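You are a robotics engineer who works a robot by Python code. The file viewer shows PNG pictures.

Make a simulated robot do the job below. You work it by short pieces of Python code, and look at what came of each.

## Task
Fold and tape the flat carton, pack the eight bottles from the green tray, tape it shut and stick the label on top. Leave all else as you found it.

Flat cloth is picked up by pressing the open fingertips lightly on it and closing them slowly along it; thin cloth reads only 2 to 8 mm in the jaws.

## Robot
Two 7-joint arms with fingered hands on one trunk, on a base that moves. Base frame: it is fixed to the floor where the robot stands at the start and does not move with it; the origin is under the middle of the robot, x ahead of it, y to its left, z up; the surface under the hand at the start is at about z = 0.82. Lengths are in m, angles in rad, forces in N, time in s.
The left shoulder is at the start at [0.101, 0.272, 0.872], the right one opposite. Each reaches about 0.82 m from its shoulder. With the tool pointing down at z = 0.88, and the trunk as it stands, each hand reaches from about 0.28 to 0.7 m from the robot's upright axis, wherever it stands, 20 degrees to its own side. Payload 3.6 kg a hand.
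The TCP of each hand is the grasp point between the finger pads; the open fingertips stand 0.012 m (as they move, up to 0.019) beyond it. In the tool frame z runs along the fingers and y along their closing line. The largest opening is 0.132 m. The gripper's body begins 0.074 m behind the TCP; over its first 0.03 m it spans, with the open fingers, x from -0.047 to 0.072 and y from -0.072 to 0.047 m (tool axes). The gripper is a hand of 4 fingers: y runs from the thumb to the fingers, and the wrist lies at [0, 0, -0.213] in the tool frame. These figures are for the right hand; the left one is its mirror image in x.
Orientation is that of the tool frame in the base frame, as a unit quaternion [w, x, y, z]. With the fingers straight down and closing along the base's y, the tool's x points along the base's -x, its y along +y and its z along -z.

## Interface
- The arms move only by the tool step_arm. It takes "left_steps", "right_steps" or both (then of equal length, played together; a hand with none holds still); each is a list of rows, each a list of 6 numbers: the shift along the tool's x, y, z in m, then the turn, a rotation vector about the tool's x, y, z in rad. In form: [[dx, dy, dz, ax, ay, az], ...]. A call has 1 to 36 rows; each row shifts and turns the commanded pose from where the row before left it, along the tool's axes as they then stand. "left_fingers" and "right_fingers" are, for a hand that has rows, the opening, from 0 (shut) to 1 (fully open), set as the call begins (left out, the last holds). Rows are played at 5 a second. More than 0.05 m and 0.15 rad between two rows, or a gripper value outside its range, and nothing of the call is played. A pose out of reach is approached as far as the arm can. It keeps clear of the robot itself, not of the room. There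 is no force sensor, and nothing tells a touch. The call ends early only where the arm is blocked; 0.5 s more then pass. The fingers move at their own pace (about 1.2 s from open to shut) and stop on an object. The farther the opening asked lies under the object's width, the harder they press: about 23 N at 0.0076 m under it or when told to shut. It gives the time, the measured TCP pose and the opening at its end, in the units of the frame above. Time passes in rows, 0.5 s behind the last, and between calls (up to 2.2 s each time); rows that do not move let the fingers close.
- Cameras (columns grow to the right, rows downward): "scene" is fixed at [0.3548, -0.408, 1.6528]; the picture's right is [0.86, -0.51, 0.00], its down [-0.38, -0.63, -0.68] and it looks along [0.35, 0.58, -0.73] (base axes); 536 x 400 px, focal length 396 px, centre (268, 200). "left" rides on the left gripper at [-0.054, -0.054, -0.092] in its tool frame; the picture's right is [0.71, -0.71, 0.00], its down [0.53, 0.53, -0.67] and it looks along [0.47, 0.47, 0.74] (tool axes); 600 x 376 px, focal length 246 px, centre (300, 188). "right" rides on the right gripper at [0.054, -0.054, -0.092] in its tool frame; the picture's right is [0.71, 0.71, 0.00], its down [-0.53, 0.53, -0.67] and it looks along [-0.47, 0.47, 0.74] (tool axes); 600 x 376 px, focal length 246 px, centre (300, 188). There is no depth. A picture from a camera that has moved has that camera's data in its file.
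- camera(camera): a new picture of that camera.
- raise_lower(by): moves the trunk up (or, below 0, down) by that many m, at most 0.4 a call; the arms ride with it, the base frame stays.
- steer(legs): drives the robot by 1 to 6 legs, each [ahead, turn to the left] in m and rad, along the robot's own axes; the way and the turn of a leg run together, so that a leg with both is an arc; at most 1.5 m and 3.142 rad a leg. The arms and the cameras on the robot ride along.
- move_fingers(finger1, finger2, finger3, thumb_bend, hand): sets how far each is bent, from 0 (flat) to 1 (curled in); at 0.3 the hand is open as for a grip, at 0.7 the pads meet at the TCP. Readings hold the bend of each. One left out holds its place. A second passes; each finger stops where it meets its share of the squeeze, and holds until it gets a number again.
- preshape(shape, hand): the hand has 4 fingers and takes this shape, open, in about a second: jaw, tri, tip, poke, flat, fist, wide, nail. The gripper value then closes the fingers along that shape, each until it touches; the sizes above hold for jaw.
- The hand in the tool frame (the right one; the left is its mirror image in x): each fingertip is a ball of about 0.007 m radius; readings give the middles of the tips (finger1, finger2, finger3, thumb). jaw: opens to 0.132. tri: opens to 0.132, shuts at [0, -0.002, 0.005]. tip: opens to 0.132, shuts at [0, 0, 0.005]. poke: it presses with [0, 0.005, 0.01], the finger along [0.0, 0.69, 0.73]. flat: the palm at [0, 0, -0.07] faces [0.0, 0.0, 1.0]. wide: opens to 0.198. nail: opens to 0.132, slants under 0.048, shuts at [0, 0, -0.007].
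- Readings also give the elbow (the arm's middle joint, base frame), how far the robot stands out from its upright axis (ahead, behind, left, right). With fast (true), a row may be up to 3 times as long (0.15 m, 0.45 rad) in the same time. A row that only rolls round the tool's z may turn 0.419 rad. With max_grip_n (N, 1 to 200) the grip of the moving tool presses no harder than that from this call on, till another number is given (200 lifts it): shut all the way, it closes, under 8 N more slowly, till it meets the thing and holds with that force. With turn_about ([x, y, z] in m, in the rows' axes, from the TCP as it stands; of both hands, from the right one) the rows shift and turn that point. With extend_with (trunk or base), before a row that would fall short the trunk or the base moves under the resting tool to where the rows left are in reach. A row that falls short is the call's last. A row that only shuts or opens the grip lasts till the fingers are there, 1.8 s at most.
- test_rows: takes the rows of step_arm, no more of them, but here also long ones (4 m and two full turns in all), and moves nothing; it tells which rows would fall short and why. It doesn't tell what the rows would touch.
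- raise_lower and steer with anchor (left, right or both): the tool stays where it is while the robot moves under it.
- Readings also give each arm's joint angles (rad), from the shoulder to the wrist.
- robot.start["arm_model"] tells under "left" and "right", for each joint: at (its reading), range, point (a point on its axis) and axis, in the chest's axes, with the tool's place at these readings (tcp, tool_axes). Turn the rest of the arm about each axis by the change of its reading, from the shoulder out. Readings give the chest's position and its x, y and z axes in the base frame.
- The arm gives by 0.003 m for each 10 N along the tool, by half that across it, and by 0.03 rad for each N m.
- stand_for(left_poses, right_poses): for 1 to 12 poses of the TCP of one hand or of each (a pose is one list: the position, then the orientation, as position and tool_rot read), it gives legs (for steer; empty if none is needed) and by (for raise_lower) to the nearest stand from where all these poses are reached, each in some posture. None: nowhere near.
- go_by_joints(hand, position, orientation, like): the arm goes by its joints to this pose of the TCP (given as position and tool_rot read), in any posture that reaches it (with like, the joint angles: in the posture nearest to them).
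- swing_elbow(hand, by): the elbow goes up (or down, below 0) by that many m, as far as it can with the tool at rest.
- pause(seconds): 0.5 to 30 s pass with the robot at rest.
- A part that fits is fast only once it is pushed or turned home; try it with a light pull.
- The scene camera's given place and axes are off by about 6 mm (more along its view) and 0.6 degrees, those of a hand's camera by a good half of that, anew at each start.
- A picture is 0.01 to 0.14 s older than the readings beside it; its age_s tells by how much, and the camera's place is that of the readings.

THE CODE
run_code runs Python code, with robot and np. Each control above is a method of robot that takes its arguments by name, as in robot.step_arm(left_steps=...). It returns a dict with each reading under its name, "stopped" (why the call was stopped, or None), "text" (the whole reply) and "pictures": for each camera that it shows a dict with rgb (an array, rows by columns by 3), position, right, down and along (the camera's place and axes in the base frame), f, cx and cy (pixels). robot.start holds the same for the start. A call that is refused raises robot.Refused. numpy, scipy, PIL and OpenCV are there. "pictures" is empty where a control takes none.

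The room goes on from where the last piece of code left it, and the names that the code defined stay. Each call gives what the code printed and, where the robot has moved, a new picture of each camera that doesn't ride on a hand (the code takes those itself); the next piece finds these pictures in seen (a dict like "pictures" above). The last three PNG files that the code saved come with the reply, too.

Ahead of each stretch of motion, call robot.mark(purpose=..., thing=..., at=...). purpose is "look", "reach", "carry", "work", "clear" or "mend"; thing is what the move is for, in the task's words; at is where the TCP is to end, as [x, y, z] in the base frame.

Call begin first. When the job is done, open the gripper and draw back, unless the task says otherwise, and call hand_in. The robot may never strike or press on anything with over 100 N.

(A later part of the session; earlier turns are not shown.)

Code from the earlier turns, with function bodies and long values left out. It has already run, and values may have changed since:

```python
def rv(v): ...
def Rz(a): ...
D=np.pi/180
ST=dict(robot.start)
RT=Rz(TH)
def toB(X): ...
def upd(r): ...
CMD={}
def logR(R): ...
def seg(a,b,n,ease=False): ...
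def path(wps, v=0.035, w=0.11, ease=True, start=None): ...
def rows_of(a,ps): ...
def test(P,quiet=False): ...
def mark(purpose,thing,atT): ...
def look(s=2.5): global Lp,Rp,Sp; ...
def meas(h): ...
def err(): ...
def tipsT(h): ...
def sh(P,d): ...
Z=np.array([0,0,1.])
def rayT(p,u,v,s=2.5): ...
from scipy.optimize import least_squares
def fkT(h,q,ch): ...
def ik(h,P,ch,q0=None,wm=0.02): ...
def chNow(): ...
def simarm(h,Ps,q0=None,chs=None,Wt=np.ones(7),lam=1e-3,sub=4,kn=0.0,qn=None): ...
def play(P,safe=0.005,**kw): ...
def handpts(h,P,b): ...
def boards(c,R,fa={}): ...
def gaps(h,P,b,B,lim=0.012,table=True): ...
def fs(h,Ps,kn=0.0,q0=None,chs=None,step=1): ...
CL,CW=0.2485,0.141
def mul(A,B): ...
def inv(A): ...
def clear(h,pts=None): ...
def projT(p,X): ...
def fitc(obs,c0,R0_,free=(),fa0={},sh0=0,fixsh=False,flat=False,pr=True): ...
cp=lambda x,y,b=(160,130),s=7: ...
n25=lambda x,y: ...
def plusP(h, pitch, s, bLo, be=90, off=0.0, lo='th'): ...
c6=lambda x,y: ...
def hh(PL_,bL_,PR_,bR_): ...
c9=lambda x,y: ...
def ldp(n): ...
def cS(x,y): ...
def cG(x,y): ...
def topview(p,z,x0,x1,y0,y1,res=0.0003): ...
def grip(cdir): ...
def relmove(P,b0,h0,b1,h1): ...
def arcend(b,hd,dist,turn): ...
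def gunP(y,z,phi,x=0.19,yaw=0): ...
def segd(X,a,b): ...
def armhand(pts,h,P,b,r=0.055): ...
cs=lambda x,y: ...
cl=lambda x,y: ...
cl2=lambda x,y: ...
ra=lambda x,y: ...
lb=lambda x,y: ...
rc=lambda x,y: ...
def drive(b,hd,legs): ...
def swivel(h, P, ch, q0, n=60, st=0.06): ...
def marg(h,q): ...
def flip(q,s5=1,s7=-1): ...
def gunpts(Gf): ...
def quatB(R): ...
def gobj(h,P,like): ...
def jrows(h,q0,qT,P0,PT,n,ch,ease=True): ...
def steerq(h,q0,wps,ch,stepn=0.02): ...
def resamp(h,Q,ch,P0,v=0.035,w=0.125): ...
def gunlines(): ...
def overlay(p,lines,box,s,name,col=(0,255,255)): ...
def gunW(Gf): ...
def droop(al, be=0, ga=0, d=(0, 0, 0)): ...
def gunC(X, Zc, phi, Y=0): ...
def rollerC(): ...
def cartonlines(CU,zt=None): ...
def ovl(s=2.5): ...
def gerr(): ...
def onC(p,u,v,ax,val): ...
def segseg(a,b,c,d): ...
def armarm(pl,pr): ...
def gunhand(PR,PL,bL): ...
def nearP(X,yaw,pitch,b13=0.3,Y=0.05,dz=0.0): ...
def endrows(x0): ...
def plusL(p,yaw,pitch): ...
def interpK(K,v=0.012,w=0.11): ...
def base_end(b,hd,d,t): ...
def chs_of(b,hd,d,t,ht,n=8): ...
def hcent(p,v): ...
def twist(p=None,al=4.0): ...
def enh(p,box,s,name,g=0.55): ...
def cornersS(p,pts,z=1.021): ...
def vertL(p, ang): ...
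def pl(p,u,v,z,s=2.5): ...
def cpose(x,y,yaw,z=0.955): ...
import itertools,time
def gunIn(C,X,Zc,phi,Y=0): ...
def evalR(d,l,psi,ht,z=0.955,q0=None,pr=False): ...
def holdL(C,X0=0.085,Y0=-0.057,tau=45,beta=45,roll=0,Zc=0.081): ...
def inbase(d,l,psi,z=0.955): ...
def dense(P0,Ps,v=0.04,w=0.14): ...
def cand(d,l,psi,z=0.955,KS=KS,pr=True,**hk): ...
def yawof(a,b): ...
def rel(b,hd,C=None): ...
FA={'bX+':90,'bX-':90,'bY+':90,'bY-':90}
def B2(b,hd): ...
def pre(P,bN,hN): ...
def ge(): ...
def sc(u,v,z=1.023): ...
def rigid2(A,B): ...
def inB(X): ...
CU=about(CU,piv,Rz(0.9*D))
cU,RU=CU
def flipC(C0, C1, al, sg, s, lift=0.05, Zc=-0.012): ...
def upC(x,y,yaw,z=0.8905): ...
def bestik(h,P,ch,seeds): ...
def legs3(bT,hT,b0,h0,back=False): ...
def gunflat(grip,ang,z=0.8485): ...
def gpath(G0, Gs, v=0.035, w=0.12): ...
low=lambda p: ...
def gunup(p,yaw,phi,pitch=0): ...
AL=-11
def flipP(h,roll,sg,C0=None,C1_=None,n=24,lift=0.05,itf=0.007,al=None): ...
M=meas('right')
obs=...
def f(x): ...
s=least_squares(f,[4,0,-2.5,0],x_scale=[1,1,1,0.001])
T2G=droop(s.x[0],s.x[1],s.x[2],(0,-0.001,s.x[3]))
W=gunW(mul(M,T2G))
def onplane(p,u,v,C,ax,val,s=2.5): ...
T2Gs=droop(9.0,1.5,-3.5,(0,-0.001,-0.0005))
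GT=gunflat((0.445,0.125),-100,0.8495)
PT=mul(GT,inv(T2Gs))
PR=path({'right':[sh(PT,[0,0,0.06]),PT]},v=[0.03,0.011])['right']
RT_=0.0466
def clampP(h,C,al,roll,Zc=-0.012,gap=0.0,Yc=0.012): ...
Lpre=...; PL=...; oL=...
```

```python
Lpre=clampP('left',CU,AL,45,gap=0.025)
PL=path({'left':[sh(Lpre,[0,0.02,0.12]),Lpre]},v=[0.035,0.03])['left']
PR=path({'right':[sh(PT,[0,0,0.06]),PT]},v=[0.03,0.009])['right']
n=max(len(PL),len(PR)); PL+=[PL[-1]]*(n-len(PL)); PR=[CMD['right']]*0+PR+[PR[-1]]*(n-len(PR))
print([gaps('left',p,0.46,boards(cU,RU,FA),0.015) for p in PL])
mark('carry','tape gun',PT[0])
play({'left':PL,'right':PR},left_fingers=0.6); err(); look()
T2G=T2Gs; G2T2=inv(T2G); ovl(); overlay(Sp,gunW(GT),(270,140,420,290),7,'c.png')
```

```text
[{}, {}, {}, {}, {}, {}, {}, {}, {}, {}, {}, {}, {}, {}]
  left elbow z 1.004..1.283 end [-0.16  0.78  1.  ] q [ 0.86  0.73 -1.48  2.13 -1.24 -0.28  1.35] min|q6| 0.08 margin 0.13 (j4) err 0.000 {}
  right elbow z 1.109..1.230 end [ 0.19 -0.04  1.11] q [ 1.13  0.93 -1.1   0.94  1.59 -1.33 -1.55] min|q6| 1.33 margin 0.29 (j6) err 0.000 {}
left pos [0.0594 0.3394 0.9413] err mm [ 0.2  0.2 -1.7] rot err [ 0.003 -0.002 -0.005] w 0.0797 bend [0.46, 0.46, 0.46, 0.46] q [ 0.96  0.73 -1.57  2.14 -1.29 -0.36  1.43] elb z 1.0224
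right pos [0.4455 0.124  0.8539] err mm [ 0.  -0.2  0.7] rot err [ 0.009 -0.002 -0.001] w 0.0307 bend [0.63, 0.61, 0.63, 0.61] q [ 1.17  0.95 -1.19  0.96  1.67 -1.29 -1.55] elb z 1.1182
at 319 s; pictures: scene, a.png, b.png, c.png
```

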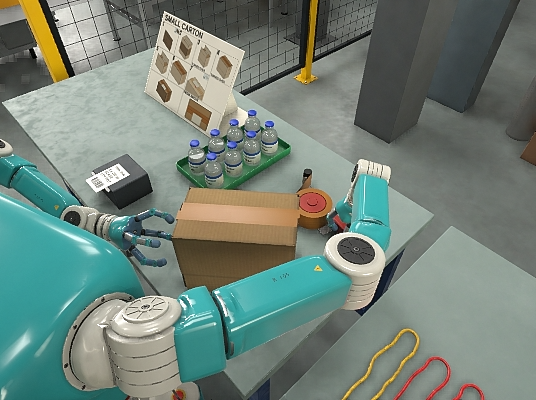

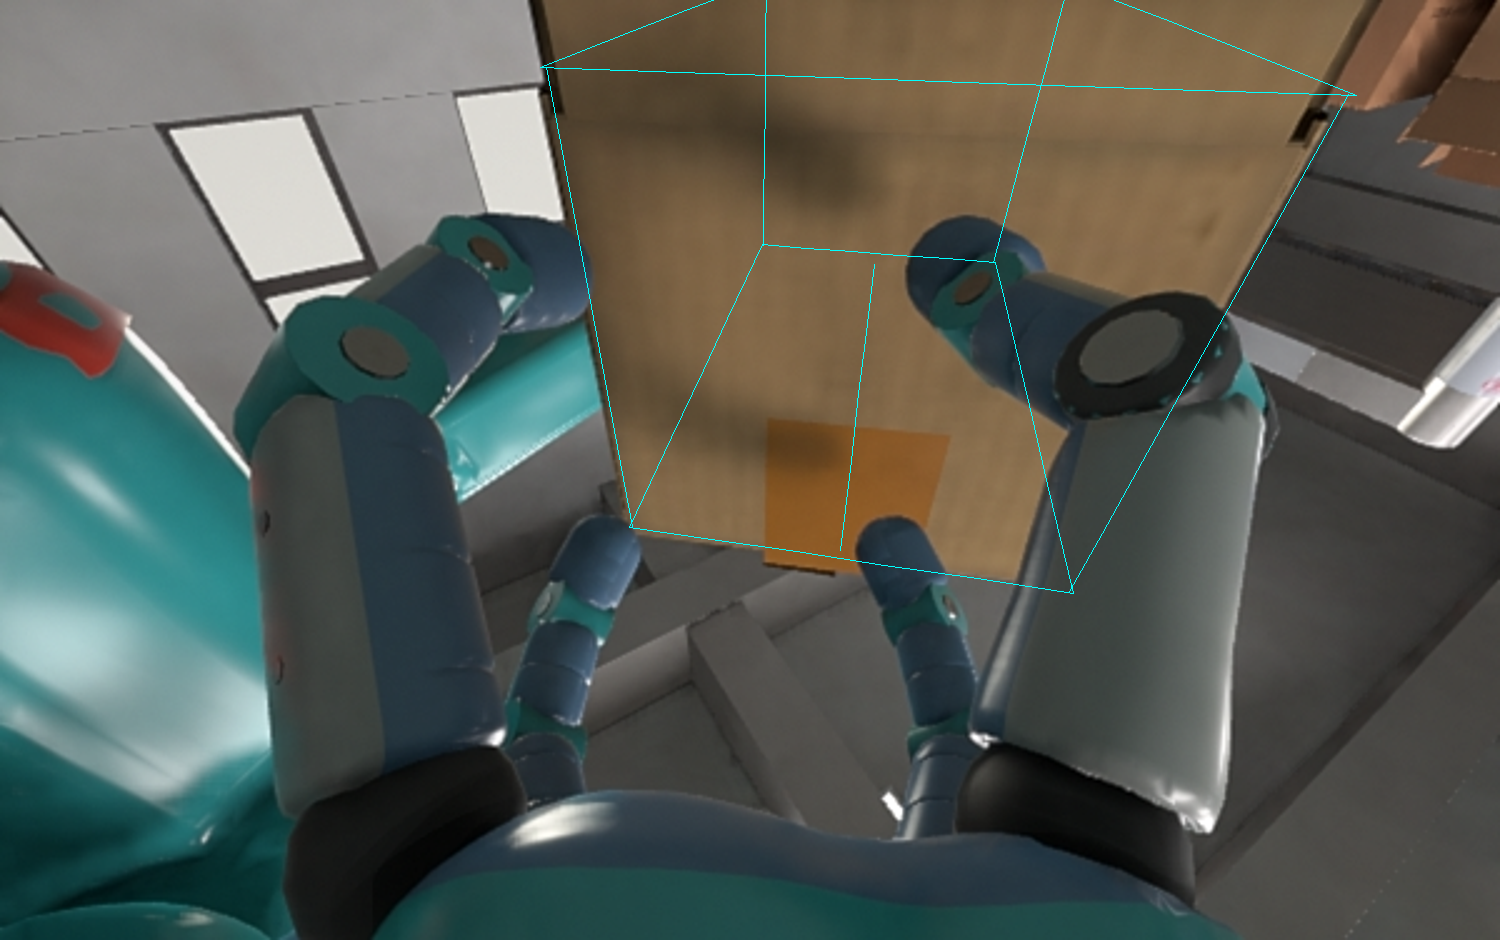

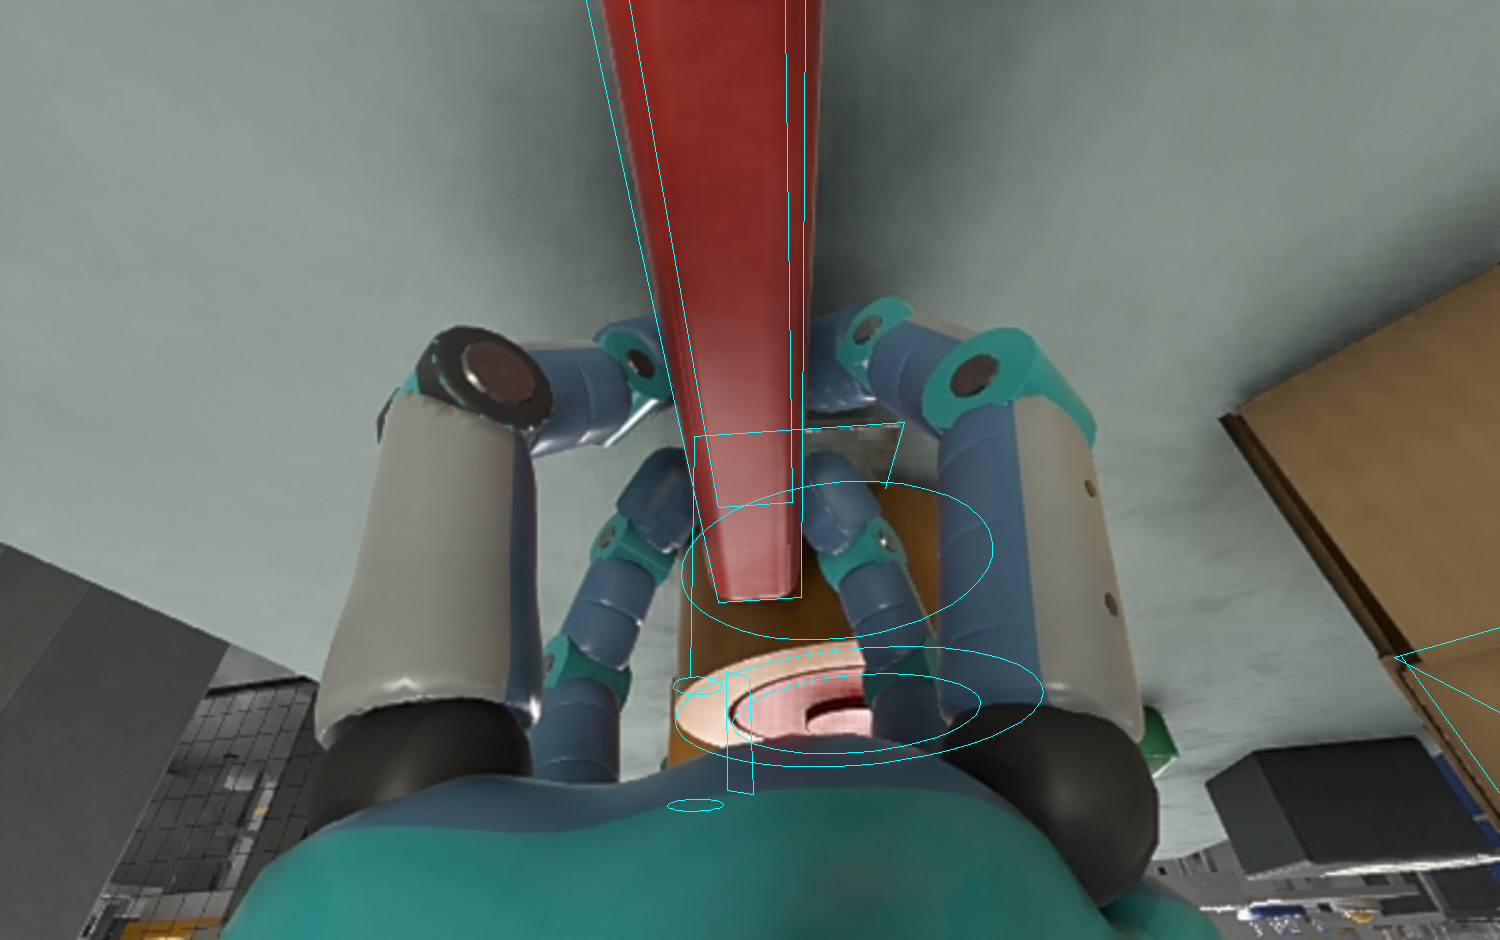

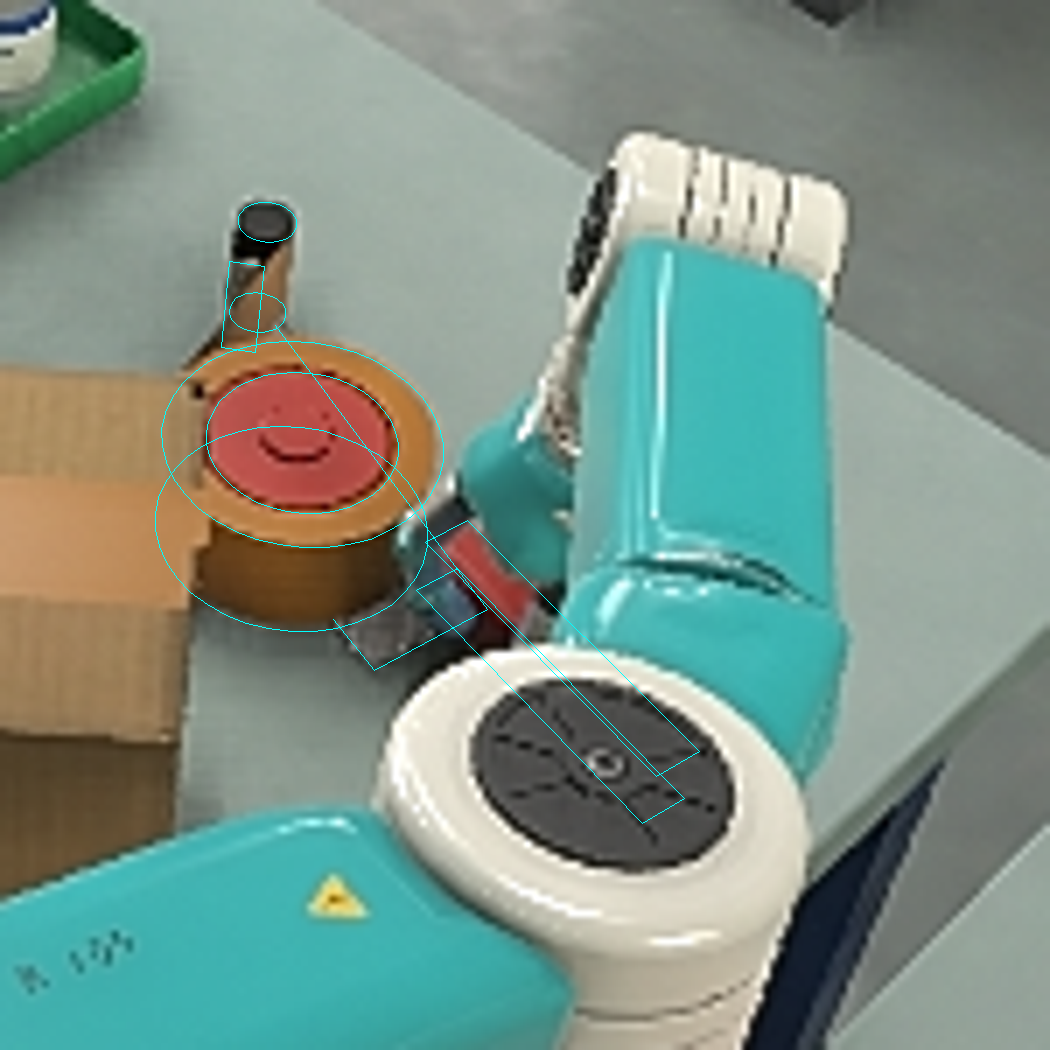

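```python
GT=(GT[0]+[-0.001,0.001,-0.001],GT[1])
mark('clear','tape gun',PT[0]+[0,-0.02,0.15])
p0=sh(CMD['right'],[0,0,-0.0015])
play({'right':[p0]*4},right_fingers=0.6)
upR=sh(p0,[-0.02,-0.03,0.17])
play({'right':seg(p0,sh(p0,[0,-0.005,0.045]),3)+seg(sh(p0,[0,-0.005,0.045]),upR,4)}); err(); HOLD=False
Rpre=clampP('right',CU,AL,45,gap=0.025); Rhi=sh(Rpre,[0.01,-0.015,0.07])
ch=chNow(); q0=np.array(ST['right_joint angles']); qT=ik('right',Rhi,ch,np.array([1.0,1.1,-1.35,0.92,0.02,1.72,1.84]),wm=0.03)[0]; print(q0,qT,Rhi[0])
for s in np.linspace(0,1,9):
    p,R,pts=fkT('right',q0+(qT-q0)*s,ch); print(np.round(p,3),np.round(R[:,2],2),gaps('right',(p,R),0.46,boards(cU,RU,FA),0.05))
look(); ovl(); overlay(Sp,gunW(GT),(270,140,420,290),7,'c.png')
```

```text
right elbow z 1.113..1.116 end [ 0.19 -0.04  1.11] q [ 1.16  0.94 -1.17  0.95  1.64 -1.31 -1.55] min|q6| 1.30 margin 0.70 (j6) err 0.000 {}
  right elbow z 1.123..1.193 end [ 0.18 -0.09  1.19] q [ 1.34  1.18 -1.07  1.17  1.72 -1.6  -1.45] min|q6| 1.32 margin 0.40 (j6) err 0.000 {}
left pos [0.0594 0.3396 0.9416] err mm [ 0.2  0.4 -1.4] rot err [ 0.002 -0.002 -0.005] w 0.0797 bend [0.46, 0.46, 0.46, 0.46] q [ 0.95  0.73 -1.57  2.13 -1.3  -0.36  1.44] elb z 1.0242
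right pos [0.4267 0.0925 1.02  ] err mm [ 1.2 -1.7 -1.7] rot err [-0.     0.001 -0.   ] w 0.0792 bend [0.46, 0.46, 0.46, 0.46] q [ 1.36  1.19 -1.12  1.17  1.74 -1.58 -1.46] elb z 1.1995
[ 1.361  1.189 -1.115  1.169  1.745 -1.583 -1.459] [ 1.0168  1.124  -1.2984  0.8009  0.0336  1.8807  1.9818] [0.3271 0.1025 1.013 ]
[0.426 0.091 1.023] [ 0.    0.16 -0.99] {}
[0.524 0.085 1.015] [ 0.42  0.2  -0.89] {}
[0.599 0.076 1.04 ] [ 0.74  0.23 -0.64] {}
[0.637 0.081 1.08 ] [ 0.89  0.32 -0.31] {}
[0.632 0.105 1.114] [ 0.86  0.52 -0.02] {}
[0.586 0.138 1.123] [0.64 0.75 0.15] {}
[0.511 0.16  1.1  ] [0.29 0.94 0.17] {}
[0.418 0.151 1.056] [-0.12  0.99  0.08] {}
[0.327 0.103 1.013] [-0.53  0.85 -0.  ] {'wX-': (42, 'th.tip'), 'bX-': (49, 'f1.tip')}
at 322 s; pictures: scene, a.png, b.png, c.png
```

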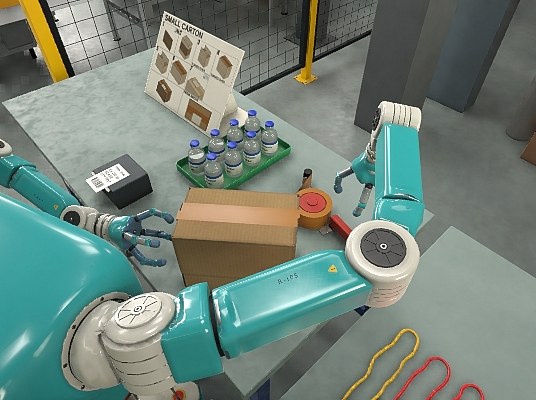

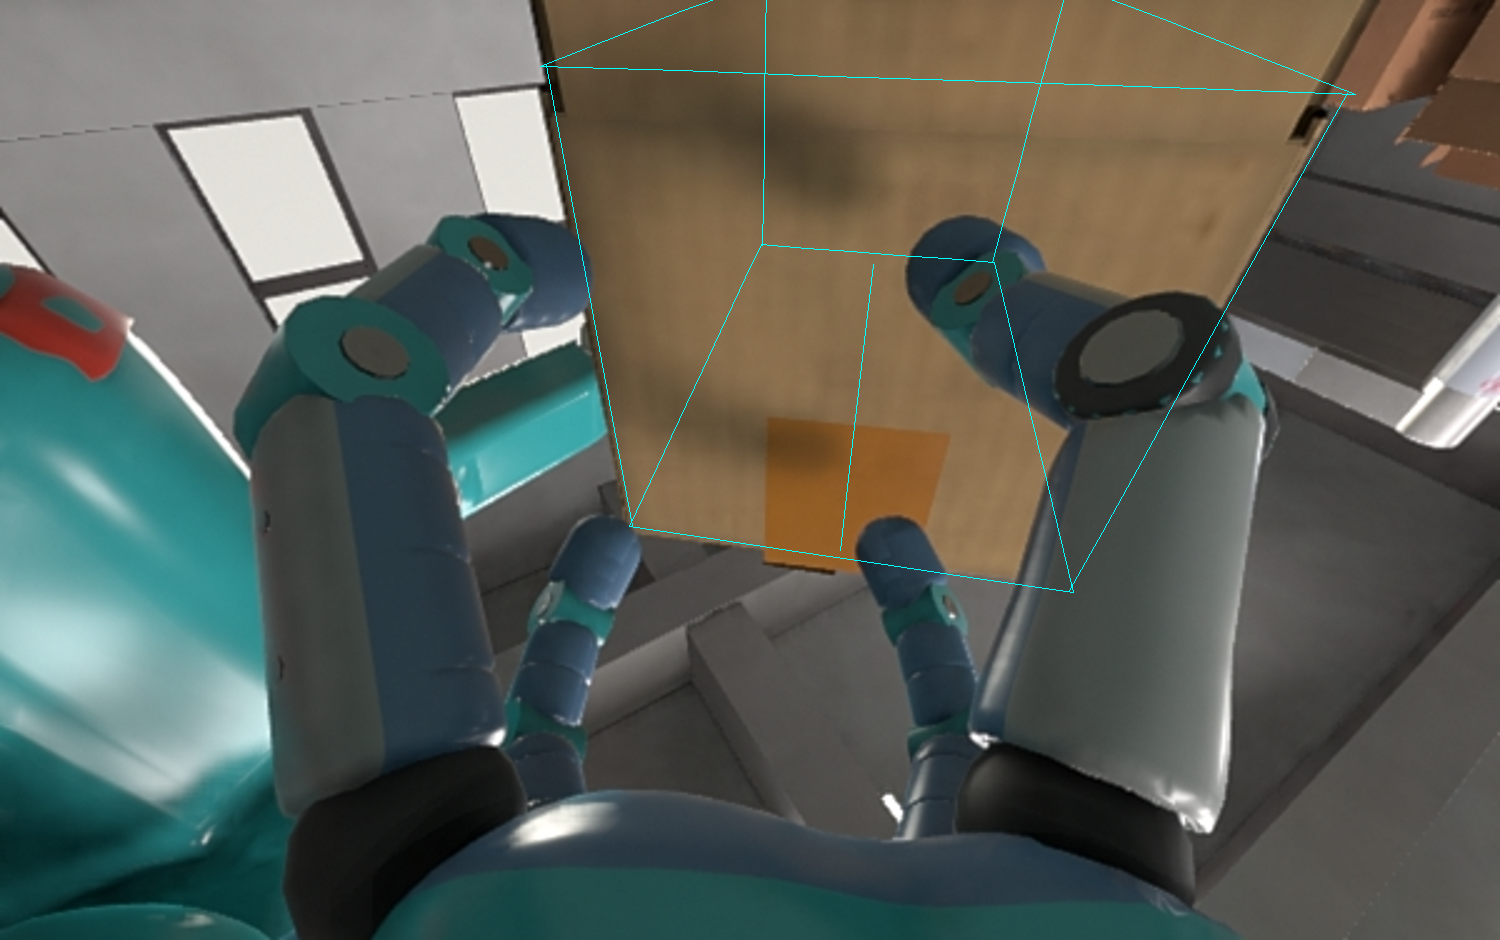

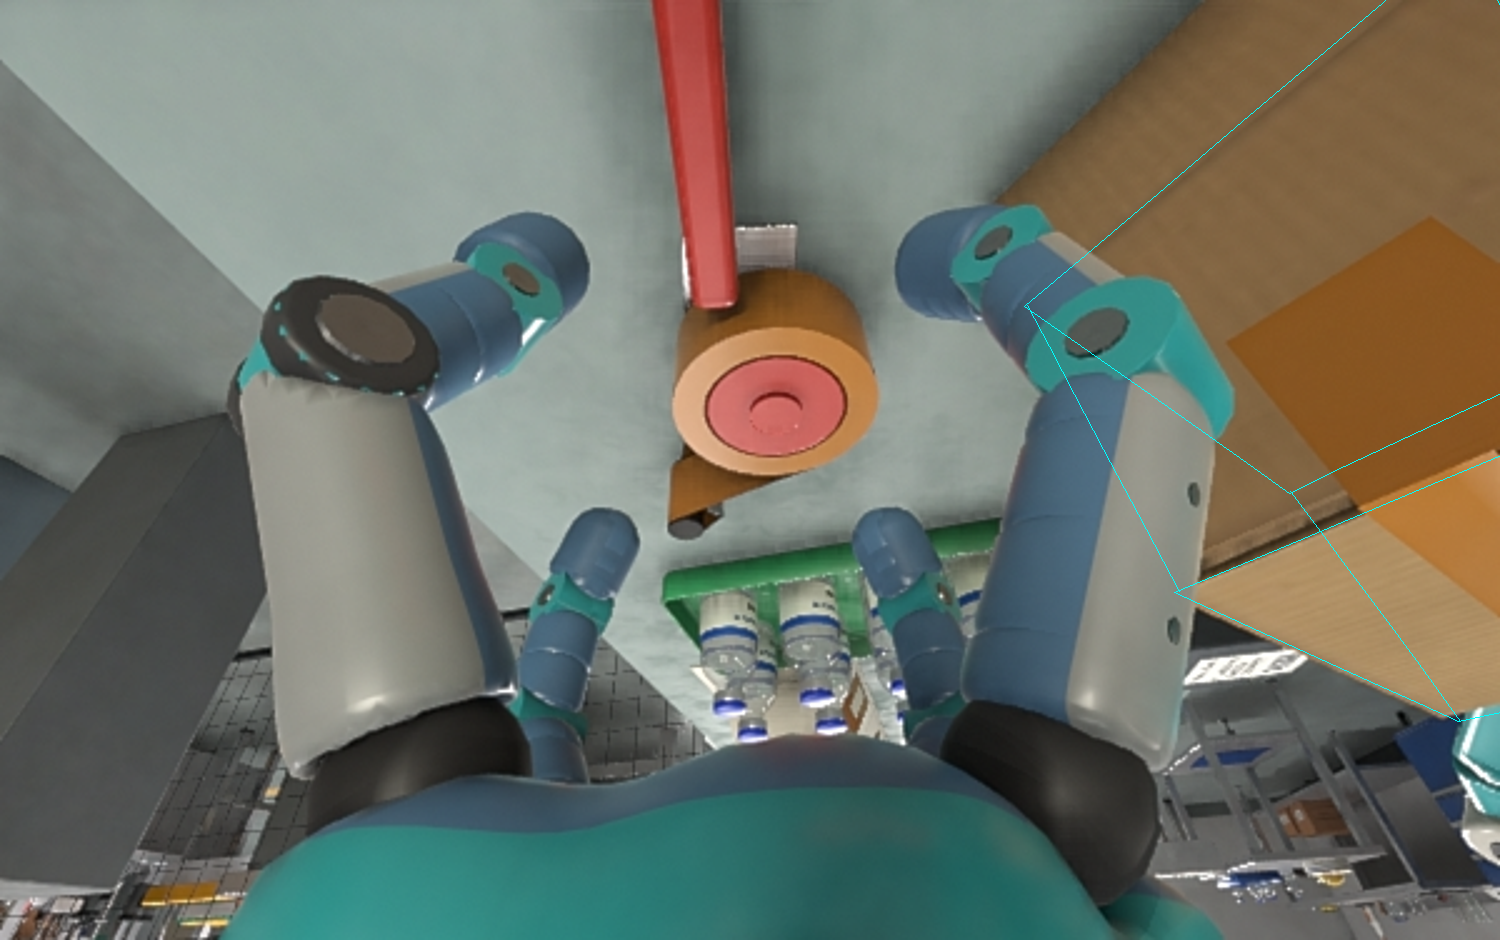

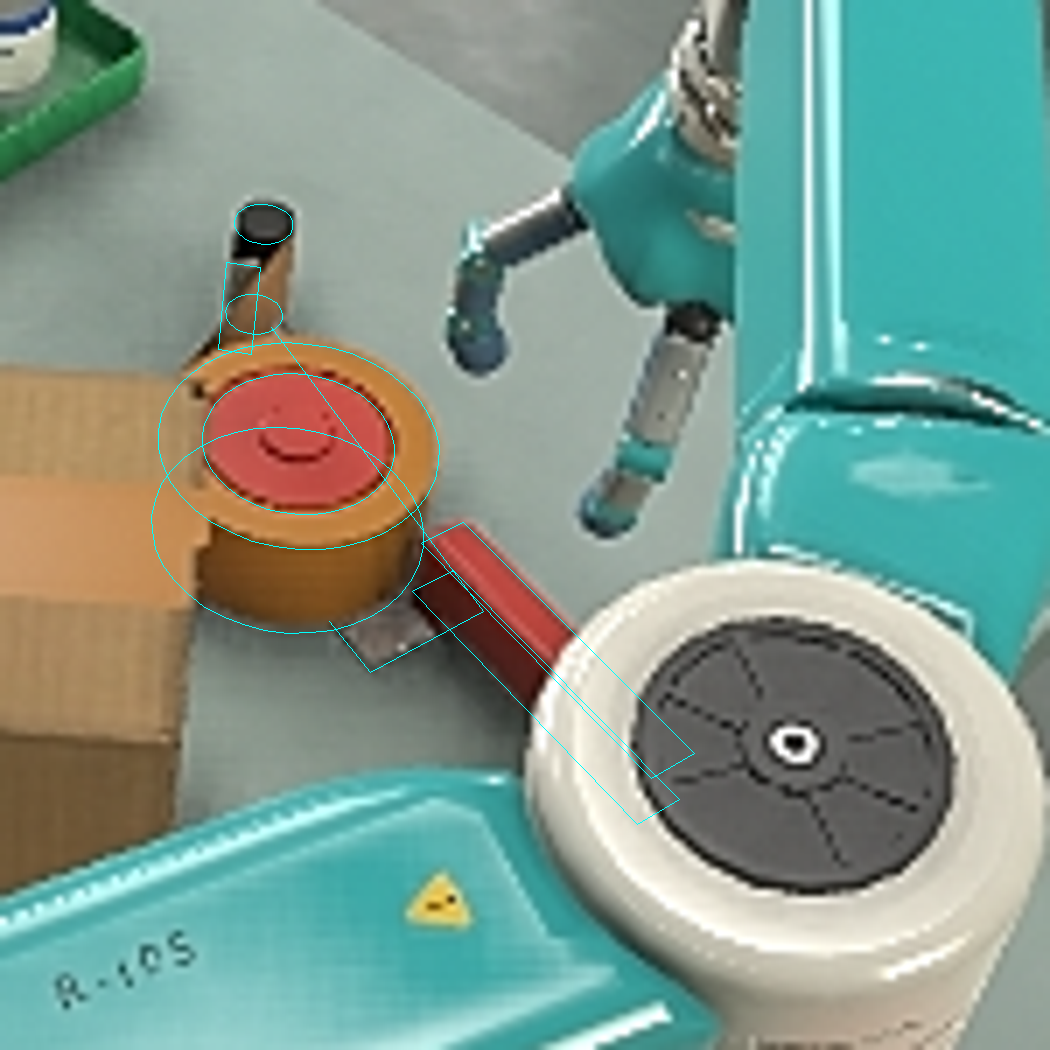

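```python
qP=ik('right',Rpre,ch,qT,wm=0.03)[0]
Q=steerq('right',q0,[(qT,40)],ch); print(np.round(Q[-1],2))
for n in (30,):
    Pj=jrows('right',q0,qT,CMD['right'],Rhi,n,ch); rr=np.array(rows_of(CMD['right'],Pj)); print(np.linalg.norm(rr[:,:3],axis=1).max(),np.linalg.norm(rr[:,3:],axis=1).max())
    PR=Pj+seg(Rhi,Rpre,3); oR=fs('right',PR,step=4); print(test({'right':PR}))
Ps,Cs=flipP('right',45,-1,n=12)
r=robot.test_rows(right_steps=rows_of(CMD['right'],PR[1::2]+[Rpre]+Ps)); print(r['text'][:400])
```

```text
[ 1.17  1.13 -1.65  0.81  0.34  1.84  1.76]
0.02800711578509201 0.15838650370702048
0 [0.443 0.094 1.018] q [ 1.35  1.18 -1.12  1.17  1.7  -1.51 -1.38] elb [ 0.18 -0.09  1.2 ] wr [0.43 0.07 1.17] {} 
4 [0.524 0.087 1.014] q [ 1.31  1.17 -1.12  1.13  1.51 -1.15 -1.02] elb [ 0.18 -0.09  1.18] wr [0.46 0.06 1.15] {} 
8 [0.604 0.078 1.043] q [ 1.23  1.15 -1.08  1.07  1.25 -0.71 -0.57] elb [ 0.18 -0.1   1.17] wr [0.48 0.04 1.14] {} 
12 [0.64  0.089 1.094] q [ 1.1   1.11 -0.93  1.01  1.11 -0.23 -0.28] elb [ 0.18 -0.1   1.14] wr [0.5  0.03 1.13] {} 
16 [0.606 0.128 1.123] q [ 1.45  1.16 -1.85  0.96  1.34  0.62  0.32] elb [ 0.19 -0.08  1.2 ] wr [0.49 0.02 1.11] {} 
20 [0.519 0.16  1.103] q [ 1.42  1.13 -1.98  0.9   1.06  1.15  0.87] elb [ 0.19 -0.08  1.18] wr [0.47 0.01 1.08] {} 
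24 [0.42  0.152 1.056] q [ 1.4   1.1  -2.11  0.84  0.83  1.59  1.31] elb [ 0.19 -0.08  1.17] wr [ 0.44 -0.    1.04] {} 
28 [0.342 0.114 1.019] q [ 1.39  1.07 -2.24  0.8   0.65  1.92  1.61] elb [ 0.19 -0.07  1.16] wr [ 0.41 -0.03  1.02] {} 
32 [0.317 0.118 0.943] q [ 1.23  0.93 -2.25  0.67  0.63  1.98  1.59] elb [ 0.19 -0.05  1.11] wr [ 0.4  -0.02  0.94] {} 
33 rows; every row is in reach
right fingertips at the last pose, as now bent (base frame): [[0.713, -0.012, 0.975], [0.761, 0.033, 0.975], [0.761, 0.033, 0.91], [0.713, -0.012, 0.91]]
True
every row is in reach
right fingertips at the last pose, as now bent (base frame): [[0.672, -0.044, 0.869], [0.625, -0.089, 0.869], [0.625, -0.089, 0.934], [0.672, -0.044, 0.934]]
at 322 s; pictures: scene
```

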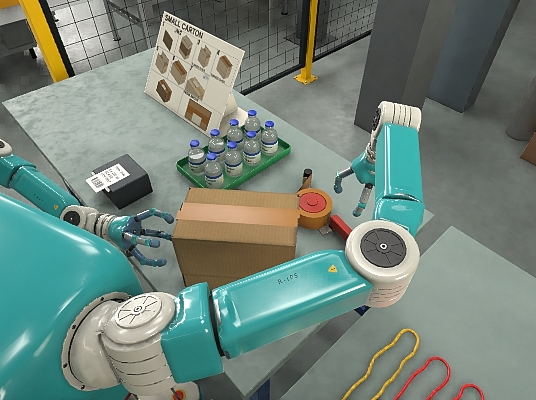

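```python
from scipy.spatial.transform import Rotation as Rot
def quatB(R): x,y,z,w=Rot.from_matrix(RT@R).as_quat(); return [w,x,y,z]
def gojoints(h,P,like):
    r=upd(robot.go_by_joints(hand=h,position=[float(x) for x in toB(P[0])],orientation=[float(x) for x in quatB(P[1])],like=[float(x) for x in like])); CMD[h]=P; print(r['stopped'],r['time_s'],np.round(r[h+'_joint angles'],2)); return r
qm=q0+(qT-q0)*0.78; Pm=fkT('right',qm,ch)[:2]
mark('reach','carton',Rpre[0])
gojoints('right',Pm,qm)
Pj=jrows('right',np.array(ST['right_joint angles']),qT,Pm,Rhi,7,ch,ease=False)
play({'right':Pj+seg(Rhi,Rpre,3,True)}); err(); look(); ovl()
```

```text
Traceback (most recent call last):
  File "code261", line 7, in <module>
    gojoints('right',Pm,qm)
    ~~~~~~~~^^^^^^^^^^^^^^^
  File "code261", line 4, in gojoints
    r=upd(robot.go_by_joints(hand=h,position=[float(x) for x in toB(P[0])],orientation=[float(x) for x in quatB(P[1])],like=[float(x) for x in like])); CMD[h]=P; print(r['stopped'],r['time_s'],np.round(r[h+'_joint angles'],2)); return r
          ~~~~~~~~~~~~~~~~~~^^^^^^^^^^^^^^^^^^^^^^^^^^^^^^^^^^^^^^^^^^^^^^^^^^^^^^^^^^^^^^^^^^^^^^^^^^^^^^^^^^^^^^^^^^^^^^^^^^^^^^^^^^^^^^^^^^^^^^^^^
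Refused: it found no way there; nothing moved
at 322 s; pictures: scene
```

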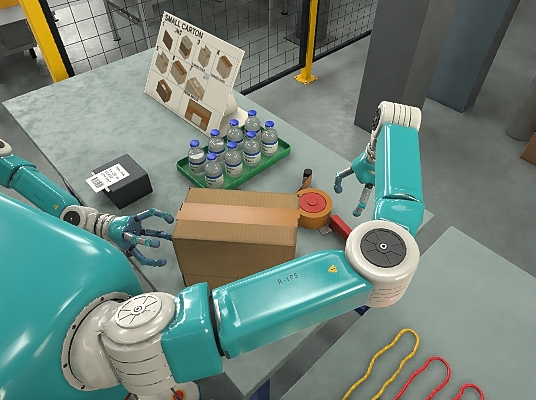

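```python
from scipy.interpolate import PchipInterpolator
def qpath(h,qs,P0,PT,ch,v=0.04,w=0.135):
    qs=np.array(qs,float); s=np.concatenate([[0],np.cumsum(np.linalg.norm(np.diff(qs,axis=0),axis=1))]); Q=PchipInterpolator(s,qs)(np.linspace(0,s[-1],80))
    Pj=resamp(h,Q,ch,P0,v,w); n=len(Pj); dp=PT[0]-Pj[-1][0]; dw=logR(PT[1]@Pj[-1][1].T)
    return [(p+dp*(i+1)/n,rv(dw*(i+1)/n)@R) for i,(p,R) in enumerate(Pj)]
best=[]
for q5a,q6a,q5b,dq3 in itertools.product((0.9,0.5,0.1),(-0.9,-0.6),(0.3,0.0,-0.4),(0,0.4)):
    qa=q0+(qT-q0)*0.3; qa[4]=q5a; qa[5]=q6a; qa[6]=(q0[4]+q0[6])+0.35*((qT[4]+qT[6])-(q0[4]+q0[6]))-q5a; qa[2]+=dq3
    qb=q0+(qT-q0)*0.6; qb[4]=q5b; qb[5]=0.3; qb[6]=(q0[4]+q0[6])+0.6*((qT[4]+qT[6])-(q0[4]+q0[6]))-q5b; qb[2]+=dq3
    Pj=qpath('right',[q0,qa,qb,qT],CMD['right'],Rhi,ch); o=simarm('right',Pj+seg(Rhi,Rpre,3)); Q=np.array([x[0] for x in o])
    best.append((round(abs(Q[-1,2]+1.4),2),len(Pj),round(abs(np.diff(Q,axis=0)).max(),2),(q5a,q6a,q5b,dq3),np.round(Q[-1],2),round(min(x[1][3][2] for x in o),2),round(min(p[0][2] for p in Pj),2),Pj))
for b_ in sorted(best,key=lambda x:x[0]+0.02*x[1]+x[2])[:8]: print(b_[:-1])
```

```text
(np.float64(0.01), 39, np.float64(0.15), (0.5, -0.9, 0.0, 0.4), array([ 0.96,  0.99, -1.39,  0.67,  0.04,  1.89,  1.84]), np.float64(1.07), np.float64(1.01))
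(np.float64(0.0), 39, np.float64(0.16), (0.5, -0.9, -0.4, 0.4), array([ 0.97,  0.99, -1.4 ,  0.67,  0.04,  1.89,  1.84]), np.float64(1.07), np.float64(1.01))
(np.float64(0.01), 40, np.float64(0.15), (0.5, -0.9, 0.3, 0.4), array([ 0.97,  0.99, -1.41,  0.67,  0.05,  1.89,  1.84]), np.float64(1.07), np.float64(1.01))
(np.float64(0.04), 39, np.float64(0.15), (0.1, -0.6, -0.4, 0.4), array([ 0.98,  0.99, -1.44,  0.67,  0.07,  1.89,  1.82]), np.float64(1.07), np.float64(1.01))
(np.float64(0.14), 37, np.float64(0.16), (0.5, -0.6, 0.3, 0.4), array([ 1.02,  0.99, -1.54,  0.67,  0.14,  1.9 ,  1.79]), np.float64(1.08), np.float64(1.01))
(np.float64(0.09), 40, np.float64(0.15), (0.1, -0.6, 0.0, 0.4), array([ 0.94,  0.98, -1.31,  0.67, -0.02,  1.89,  1.87]), np.float64(1.07), np.float64(1.01))
(np.float64(0.17), 36, np.float64(0.17), (0.9, -0.9, 0.0, 0.4), array([ 1.02,  0.99, -1.57,  0.67,  0.16,  1.9 ,  1.79]), np.float64(1.08), np.float64(1.01))
(np.float64(0.2), 36, np.float64(0.15), (0.5, -0.6, 0.0, 0.4), array([ 1.03,  0.99, -1.6 ,  0.67,  0.18,  1.9 ,  1.78]), np.float64(1.08), np.float64(1.01))
at 322 s; pictures: none, as the robot has not moved
```

```python
Rpre=clampP('right',CU,AL,45,gap=0.018); Rhi=sh(Rpre,[0.012,-0.004,0.045]); qT=ik('right',Rhi,ch,qT,wm=0.03)[0]
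q5a,q6a,q5b,dq3=0.5,-0.7,0.15,0.4
qa=q0+(qT-q0)*0.3; qa[4]=q5a; qa[5]=q6a; qa[6]=(q0[4]+q0[6])+0.35*((qT[4]+qT[6])-(q0[4]+q0[6]))-q5a; qa[2]+=dq3
qb=q0+(qT-q0)*0.6; qb[4]=q5b; qb[5]=0.3; qb[6]=(q0[4]+q0[6])+0.6*((qT[4]+qT[6])-(q0[4]+q0[6]))-q5b; qb[2]+=dq3
PR=qpath('right',[q0,qa,qb,qT],CMD['right'],Rhi,ch,w=0.143)+seg(Rhi,Rpre,3,True); print(len(PR))
Bd=boards(cU,RU,FA); print([gaps('right',p,0.46,Bd,0.02) for p in PR[-9:]],min(handpts('right',p,0.46)[0][:,2].min() for p in PR[:-4]))
play({'right':PR}); err(); look(); ovl()
```

```text
38
[{}, {}, {}, {}, {}, {}, {}, {}, {'wX-': (17, 'f1.tip')}] 0.9553664830277735
  right elbow z 1.084..1.217 end [ 0.17 -0.09  1.08] q [ 1.01  1.02 -1.54  0.74  0.14  1.85  1.79] min|q6| 0.04 margin 0.15 (j6) err 0.000 {}
left pos [0.0592 0.3397 0.9417] err mm [ 0.1  0.5 -1.3] rot err [ 0.002 -0.002 -0.005] w 0.0797 bend [0.46, 0.46, 0.46, 0.46] q [ 0.95  0.73 -1.57  2.13 -1.3  -0.36  1.44] elb z 1.0242
right pos [0.3127 0.122  0.942 ] err mm [ 0.3 -0.7 -1. ] rot err [-0.     0.    -0.002] w 0.0792 bend [0.46, 0.46, 0.46, 0.46] q [ 0.99  1.02 -1.48  0.73  0.1   1.86  1.81] elb z 1.0803
at 330 s; pictures: scene, a.png, b.png, c.png
```

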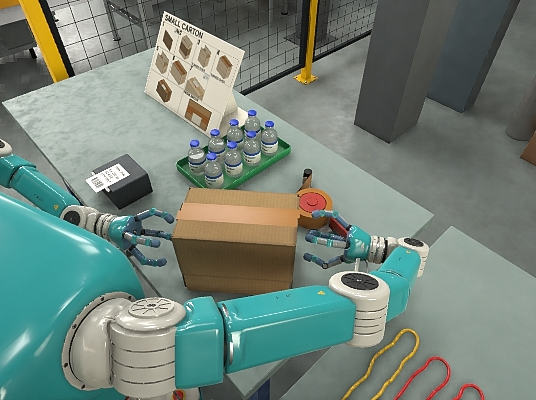

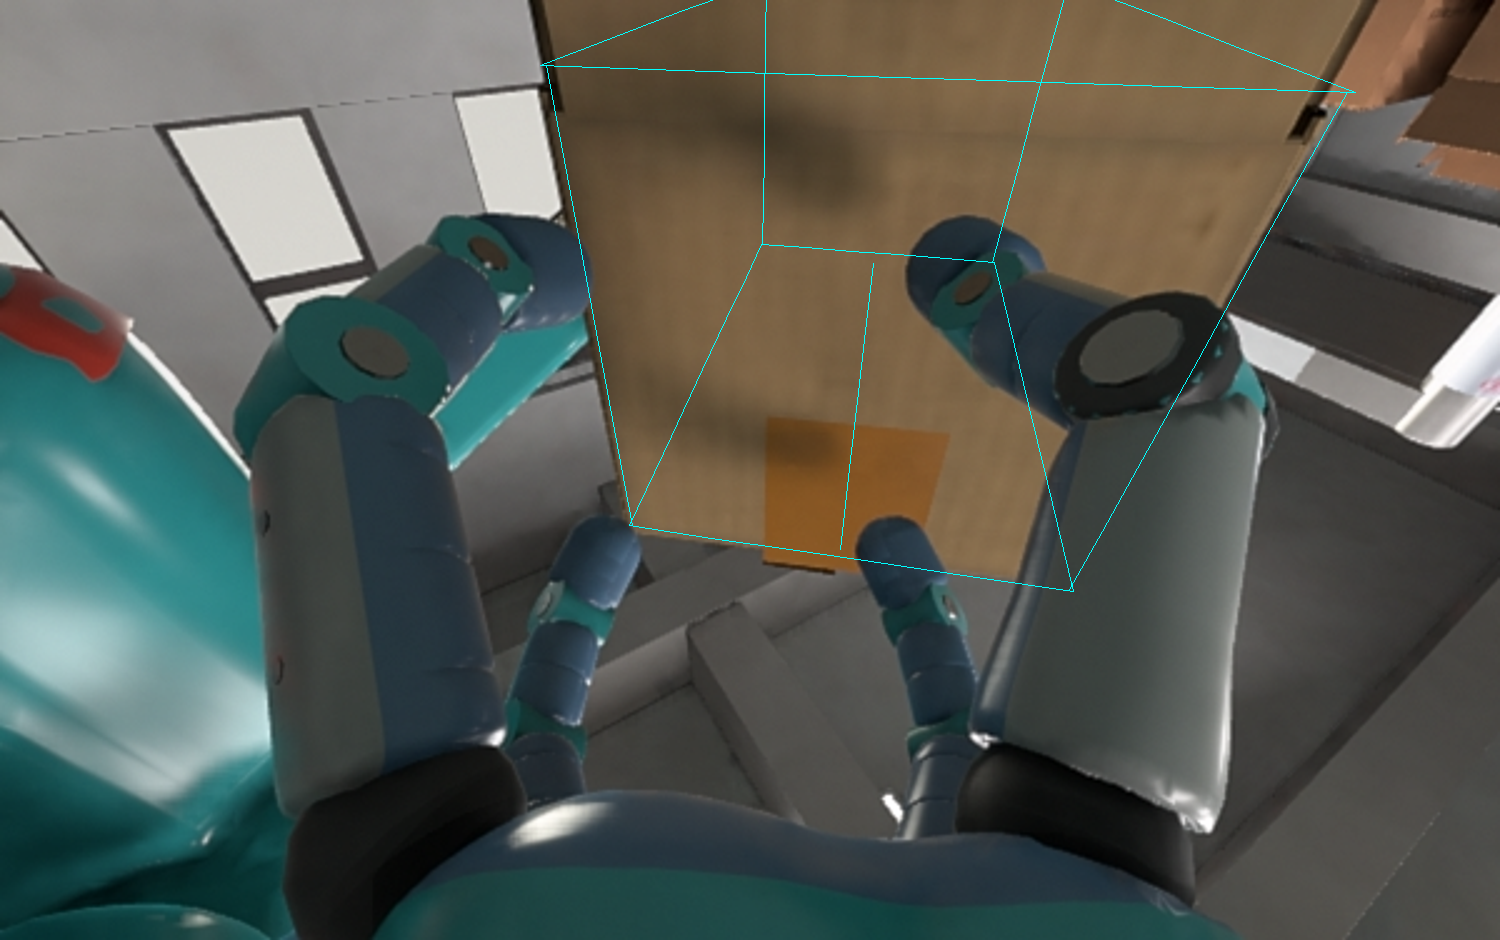

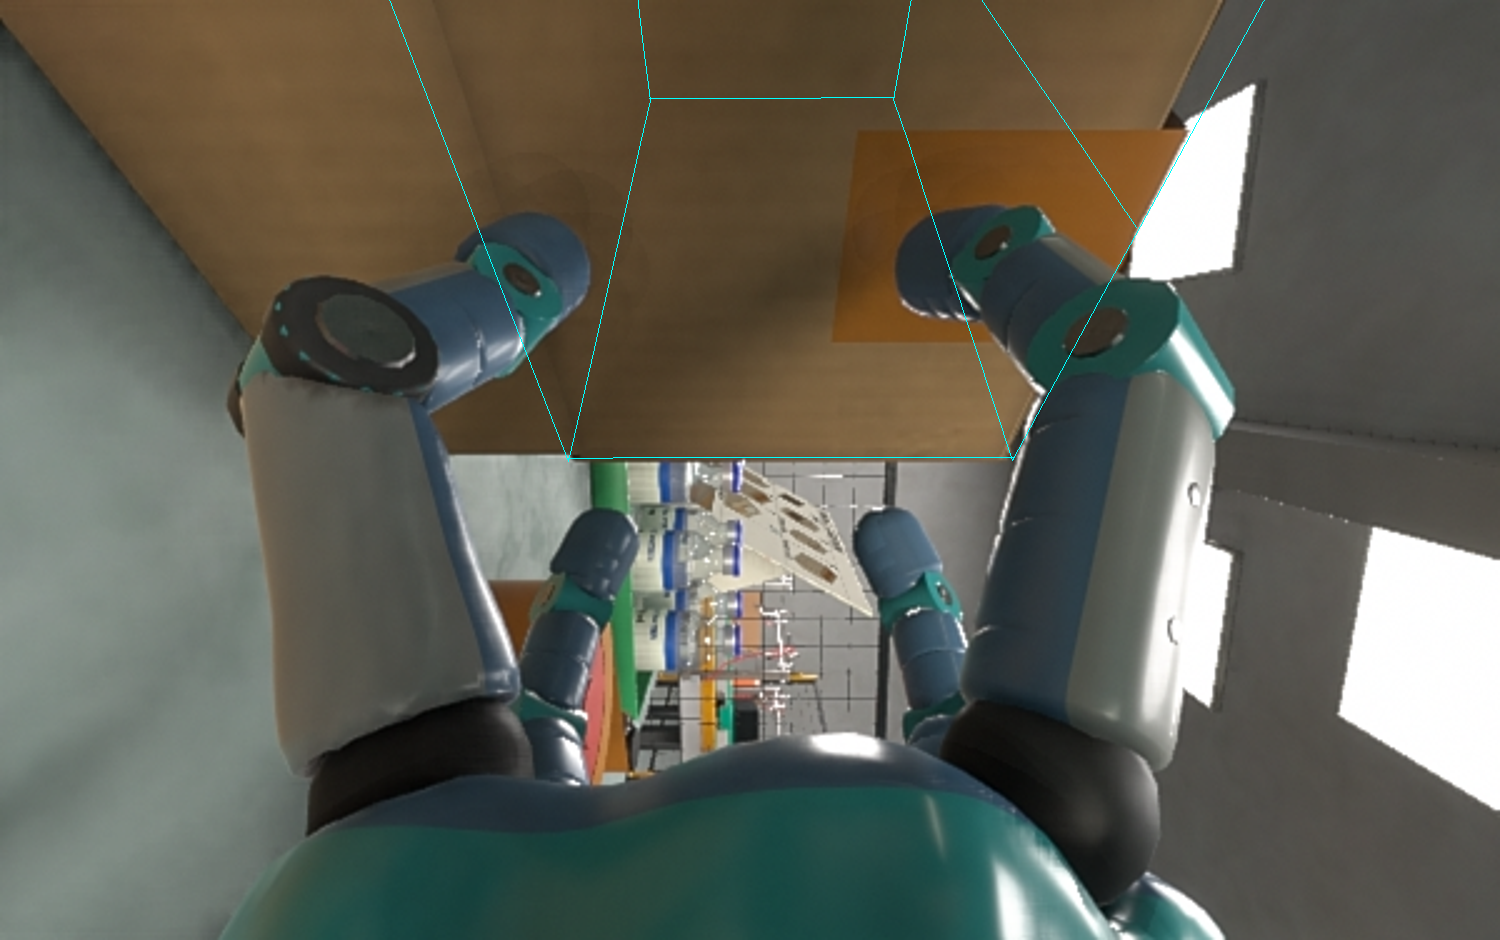

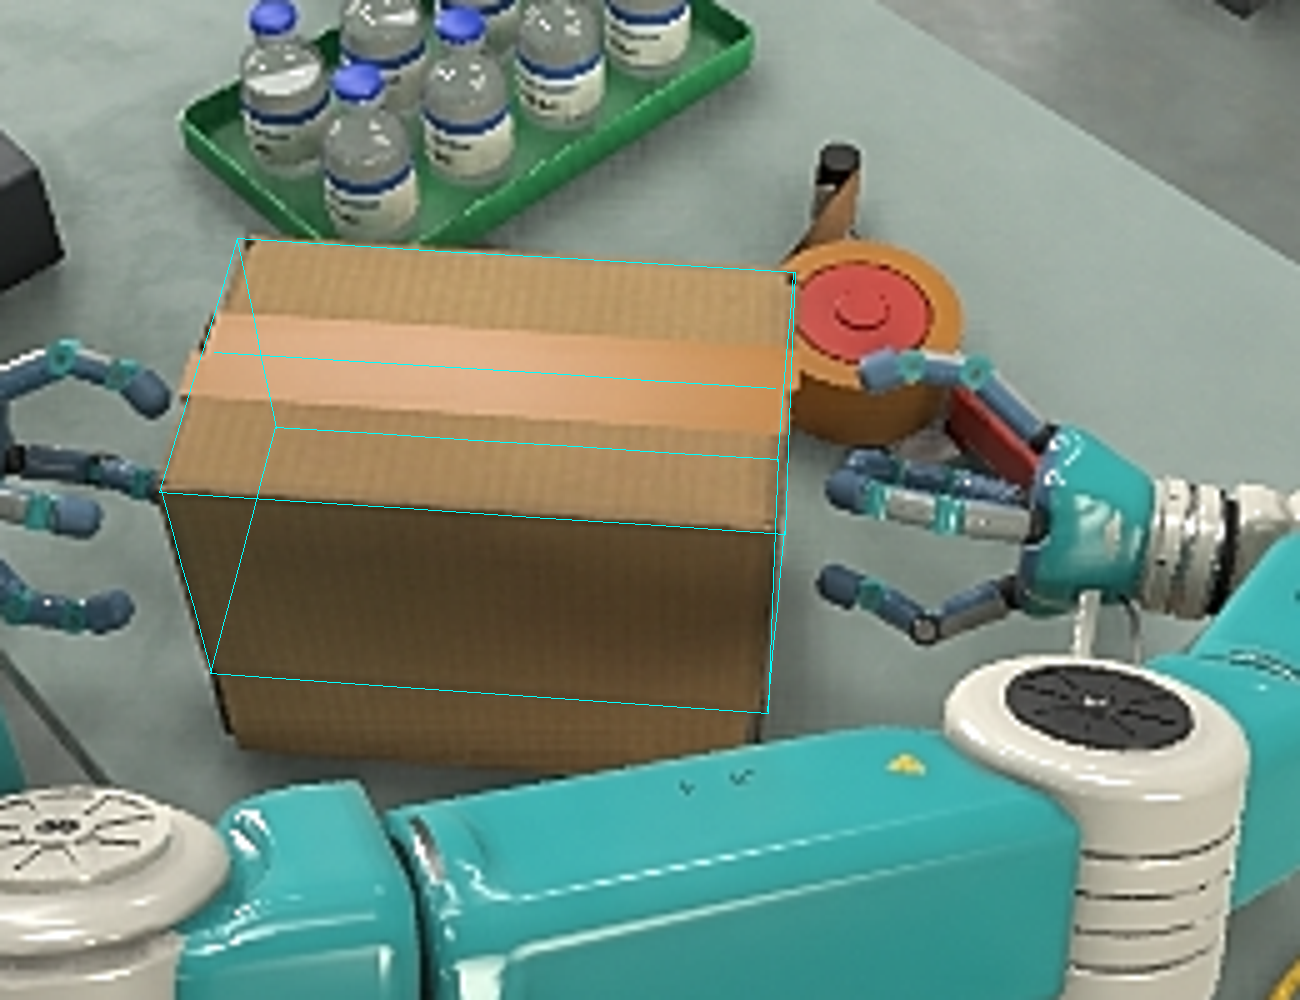

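```python
PsL,Cs=flipP('left',45,-1,n=24); PsR,_=flipP('right',45,-1,n=24)
mark('reach','carton',PsR[0][0])
P=path({'left':[clampP('left',CU,AL,45,gap=0.003),PsL[0]],'right':[clampP('right',CU,AL,45,gap=0.003),PsR[0]]},v=[0.012,0.004],ease=False)
play(P); err()
for h in ('left','right'): print(h,np.round((tipsT(h)-cU)@RU,4).tolist(),np.round((meas(h)[0]-CMD[h][0])@RU*1000,1))
oR=simarm('right',PsR[1:]); oL=simarm('left',PsL[1:])
def armbox(pts,C,r=0.06):
    X=np.vstack([np.linspace(pts[i],pts[j],8) for i,j in((1,3),(3,5))]); Xc=(X-C[0])@C[1]; d=np.maximum(np.maximum(np.array([-0.125,-0.072,-0.135])-Xc,Xc-np.array([0.125,0.072,0.07])),0); return round(float(np.linalg.norm(d,axis=1).min()-r),3)
print([armbox(o[1],c) for o,c in zip(oR,Cs[1:])][::3],[round(min(clear('left',o[1]).values()),3) for o in oL][::3]); print(test({'left':PsL[1:],'right':PsR[1:]}))
look(); ovl()
```

```text
left elbow z 1.013..1.020 end [-0.13  0.76  1.01] q [ 0.96  0.64 -1.53  2.06 -1.2  -0.34  1.37] min|q6| 0.34 margin 0.40 (j4) err 0.000 {}
  right elbow z 1.083..1.088 end [ 0.17 -0.1   1.09] q [ 0.97  1.08 -1.45  0.93  0.08  1.72  1.8 ] min|q6| 1.72 margin 0.20 (j6) err 0.000 {}
left pos [0.0782 0.3212 0.9417] err mm [-2.7  5.5 -1.3] rot err [ 0.005 -0.004  0.013] w 0.0786 bend [0.46, 0.46, 0.46, 0.46] q [ 0.99  0.65 -1.57  2.08 -1.19 -0.39  1.36] elb z 1.0224
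right pos [0.299  0.1343 0.9436] err mm [ 3.6 -6.7  0.6] rot err [-0.003 -0.002  0.008] w 0.0786 bend [0.46, 0.46, 0.46, 0.46] q [ 0.98  1.07 -1.47  0.89  0.09  1.76  1.8 ] elb z 1.0905
left [[0.1427, 0.05, -0.0463], [0.1433, 0.0507, 0.0189], [0.1333, -0.0133, 0.0196], [0.1324, -0.0135, -0.045]] [ 5.9 -1.7 -1.3]
right [[-0.1343, 0.0134, 0.0207], [-0.1456, -0.0502, 0.0218], [-0.1455, -0.0498, -0.0438], [-0.1336, 0.0136, -0.0447]] [-7.4  1.9  0.6]
[0.119, 0.121, 0.133, 0.145, 0.153, 0.159, 0.161, 0.161, 0.156] [np.float64(0.082), np.float64(0.087), np.float64(0.079), np.float64(0.056), np.float64(0.043), np.float64(0.041), np.float64(0.045), np.float64(0.047), np.float64(0.046)]
26 rows; every row is in reach
left fingertips at the last pose, as now bent (base frame): [[0.566, 0.201, 0.935], [0.565, 0.201, 0.87], [0.517, 0.157, 0.87], [0.518, 0.157, 0.935]]
right fingertips at the last pose, as now bent (base frame): [[0.674, -0.044, 0.869], [0.626, -0.088, 0.869], [0.626, -0.088, 0.934], [0.673, -0.043, 0.934]]
True
at 332 s; pictures: scene, a.png, b.png, c.png
```

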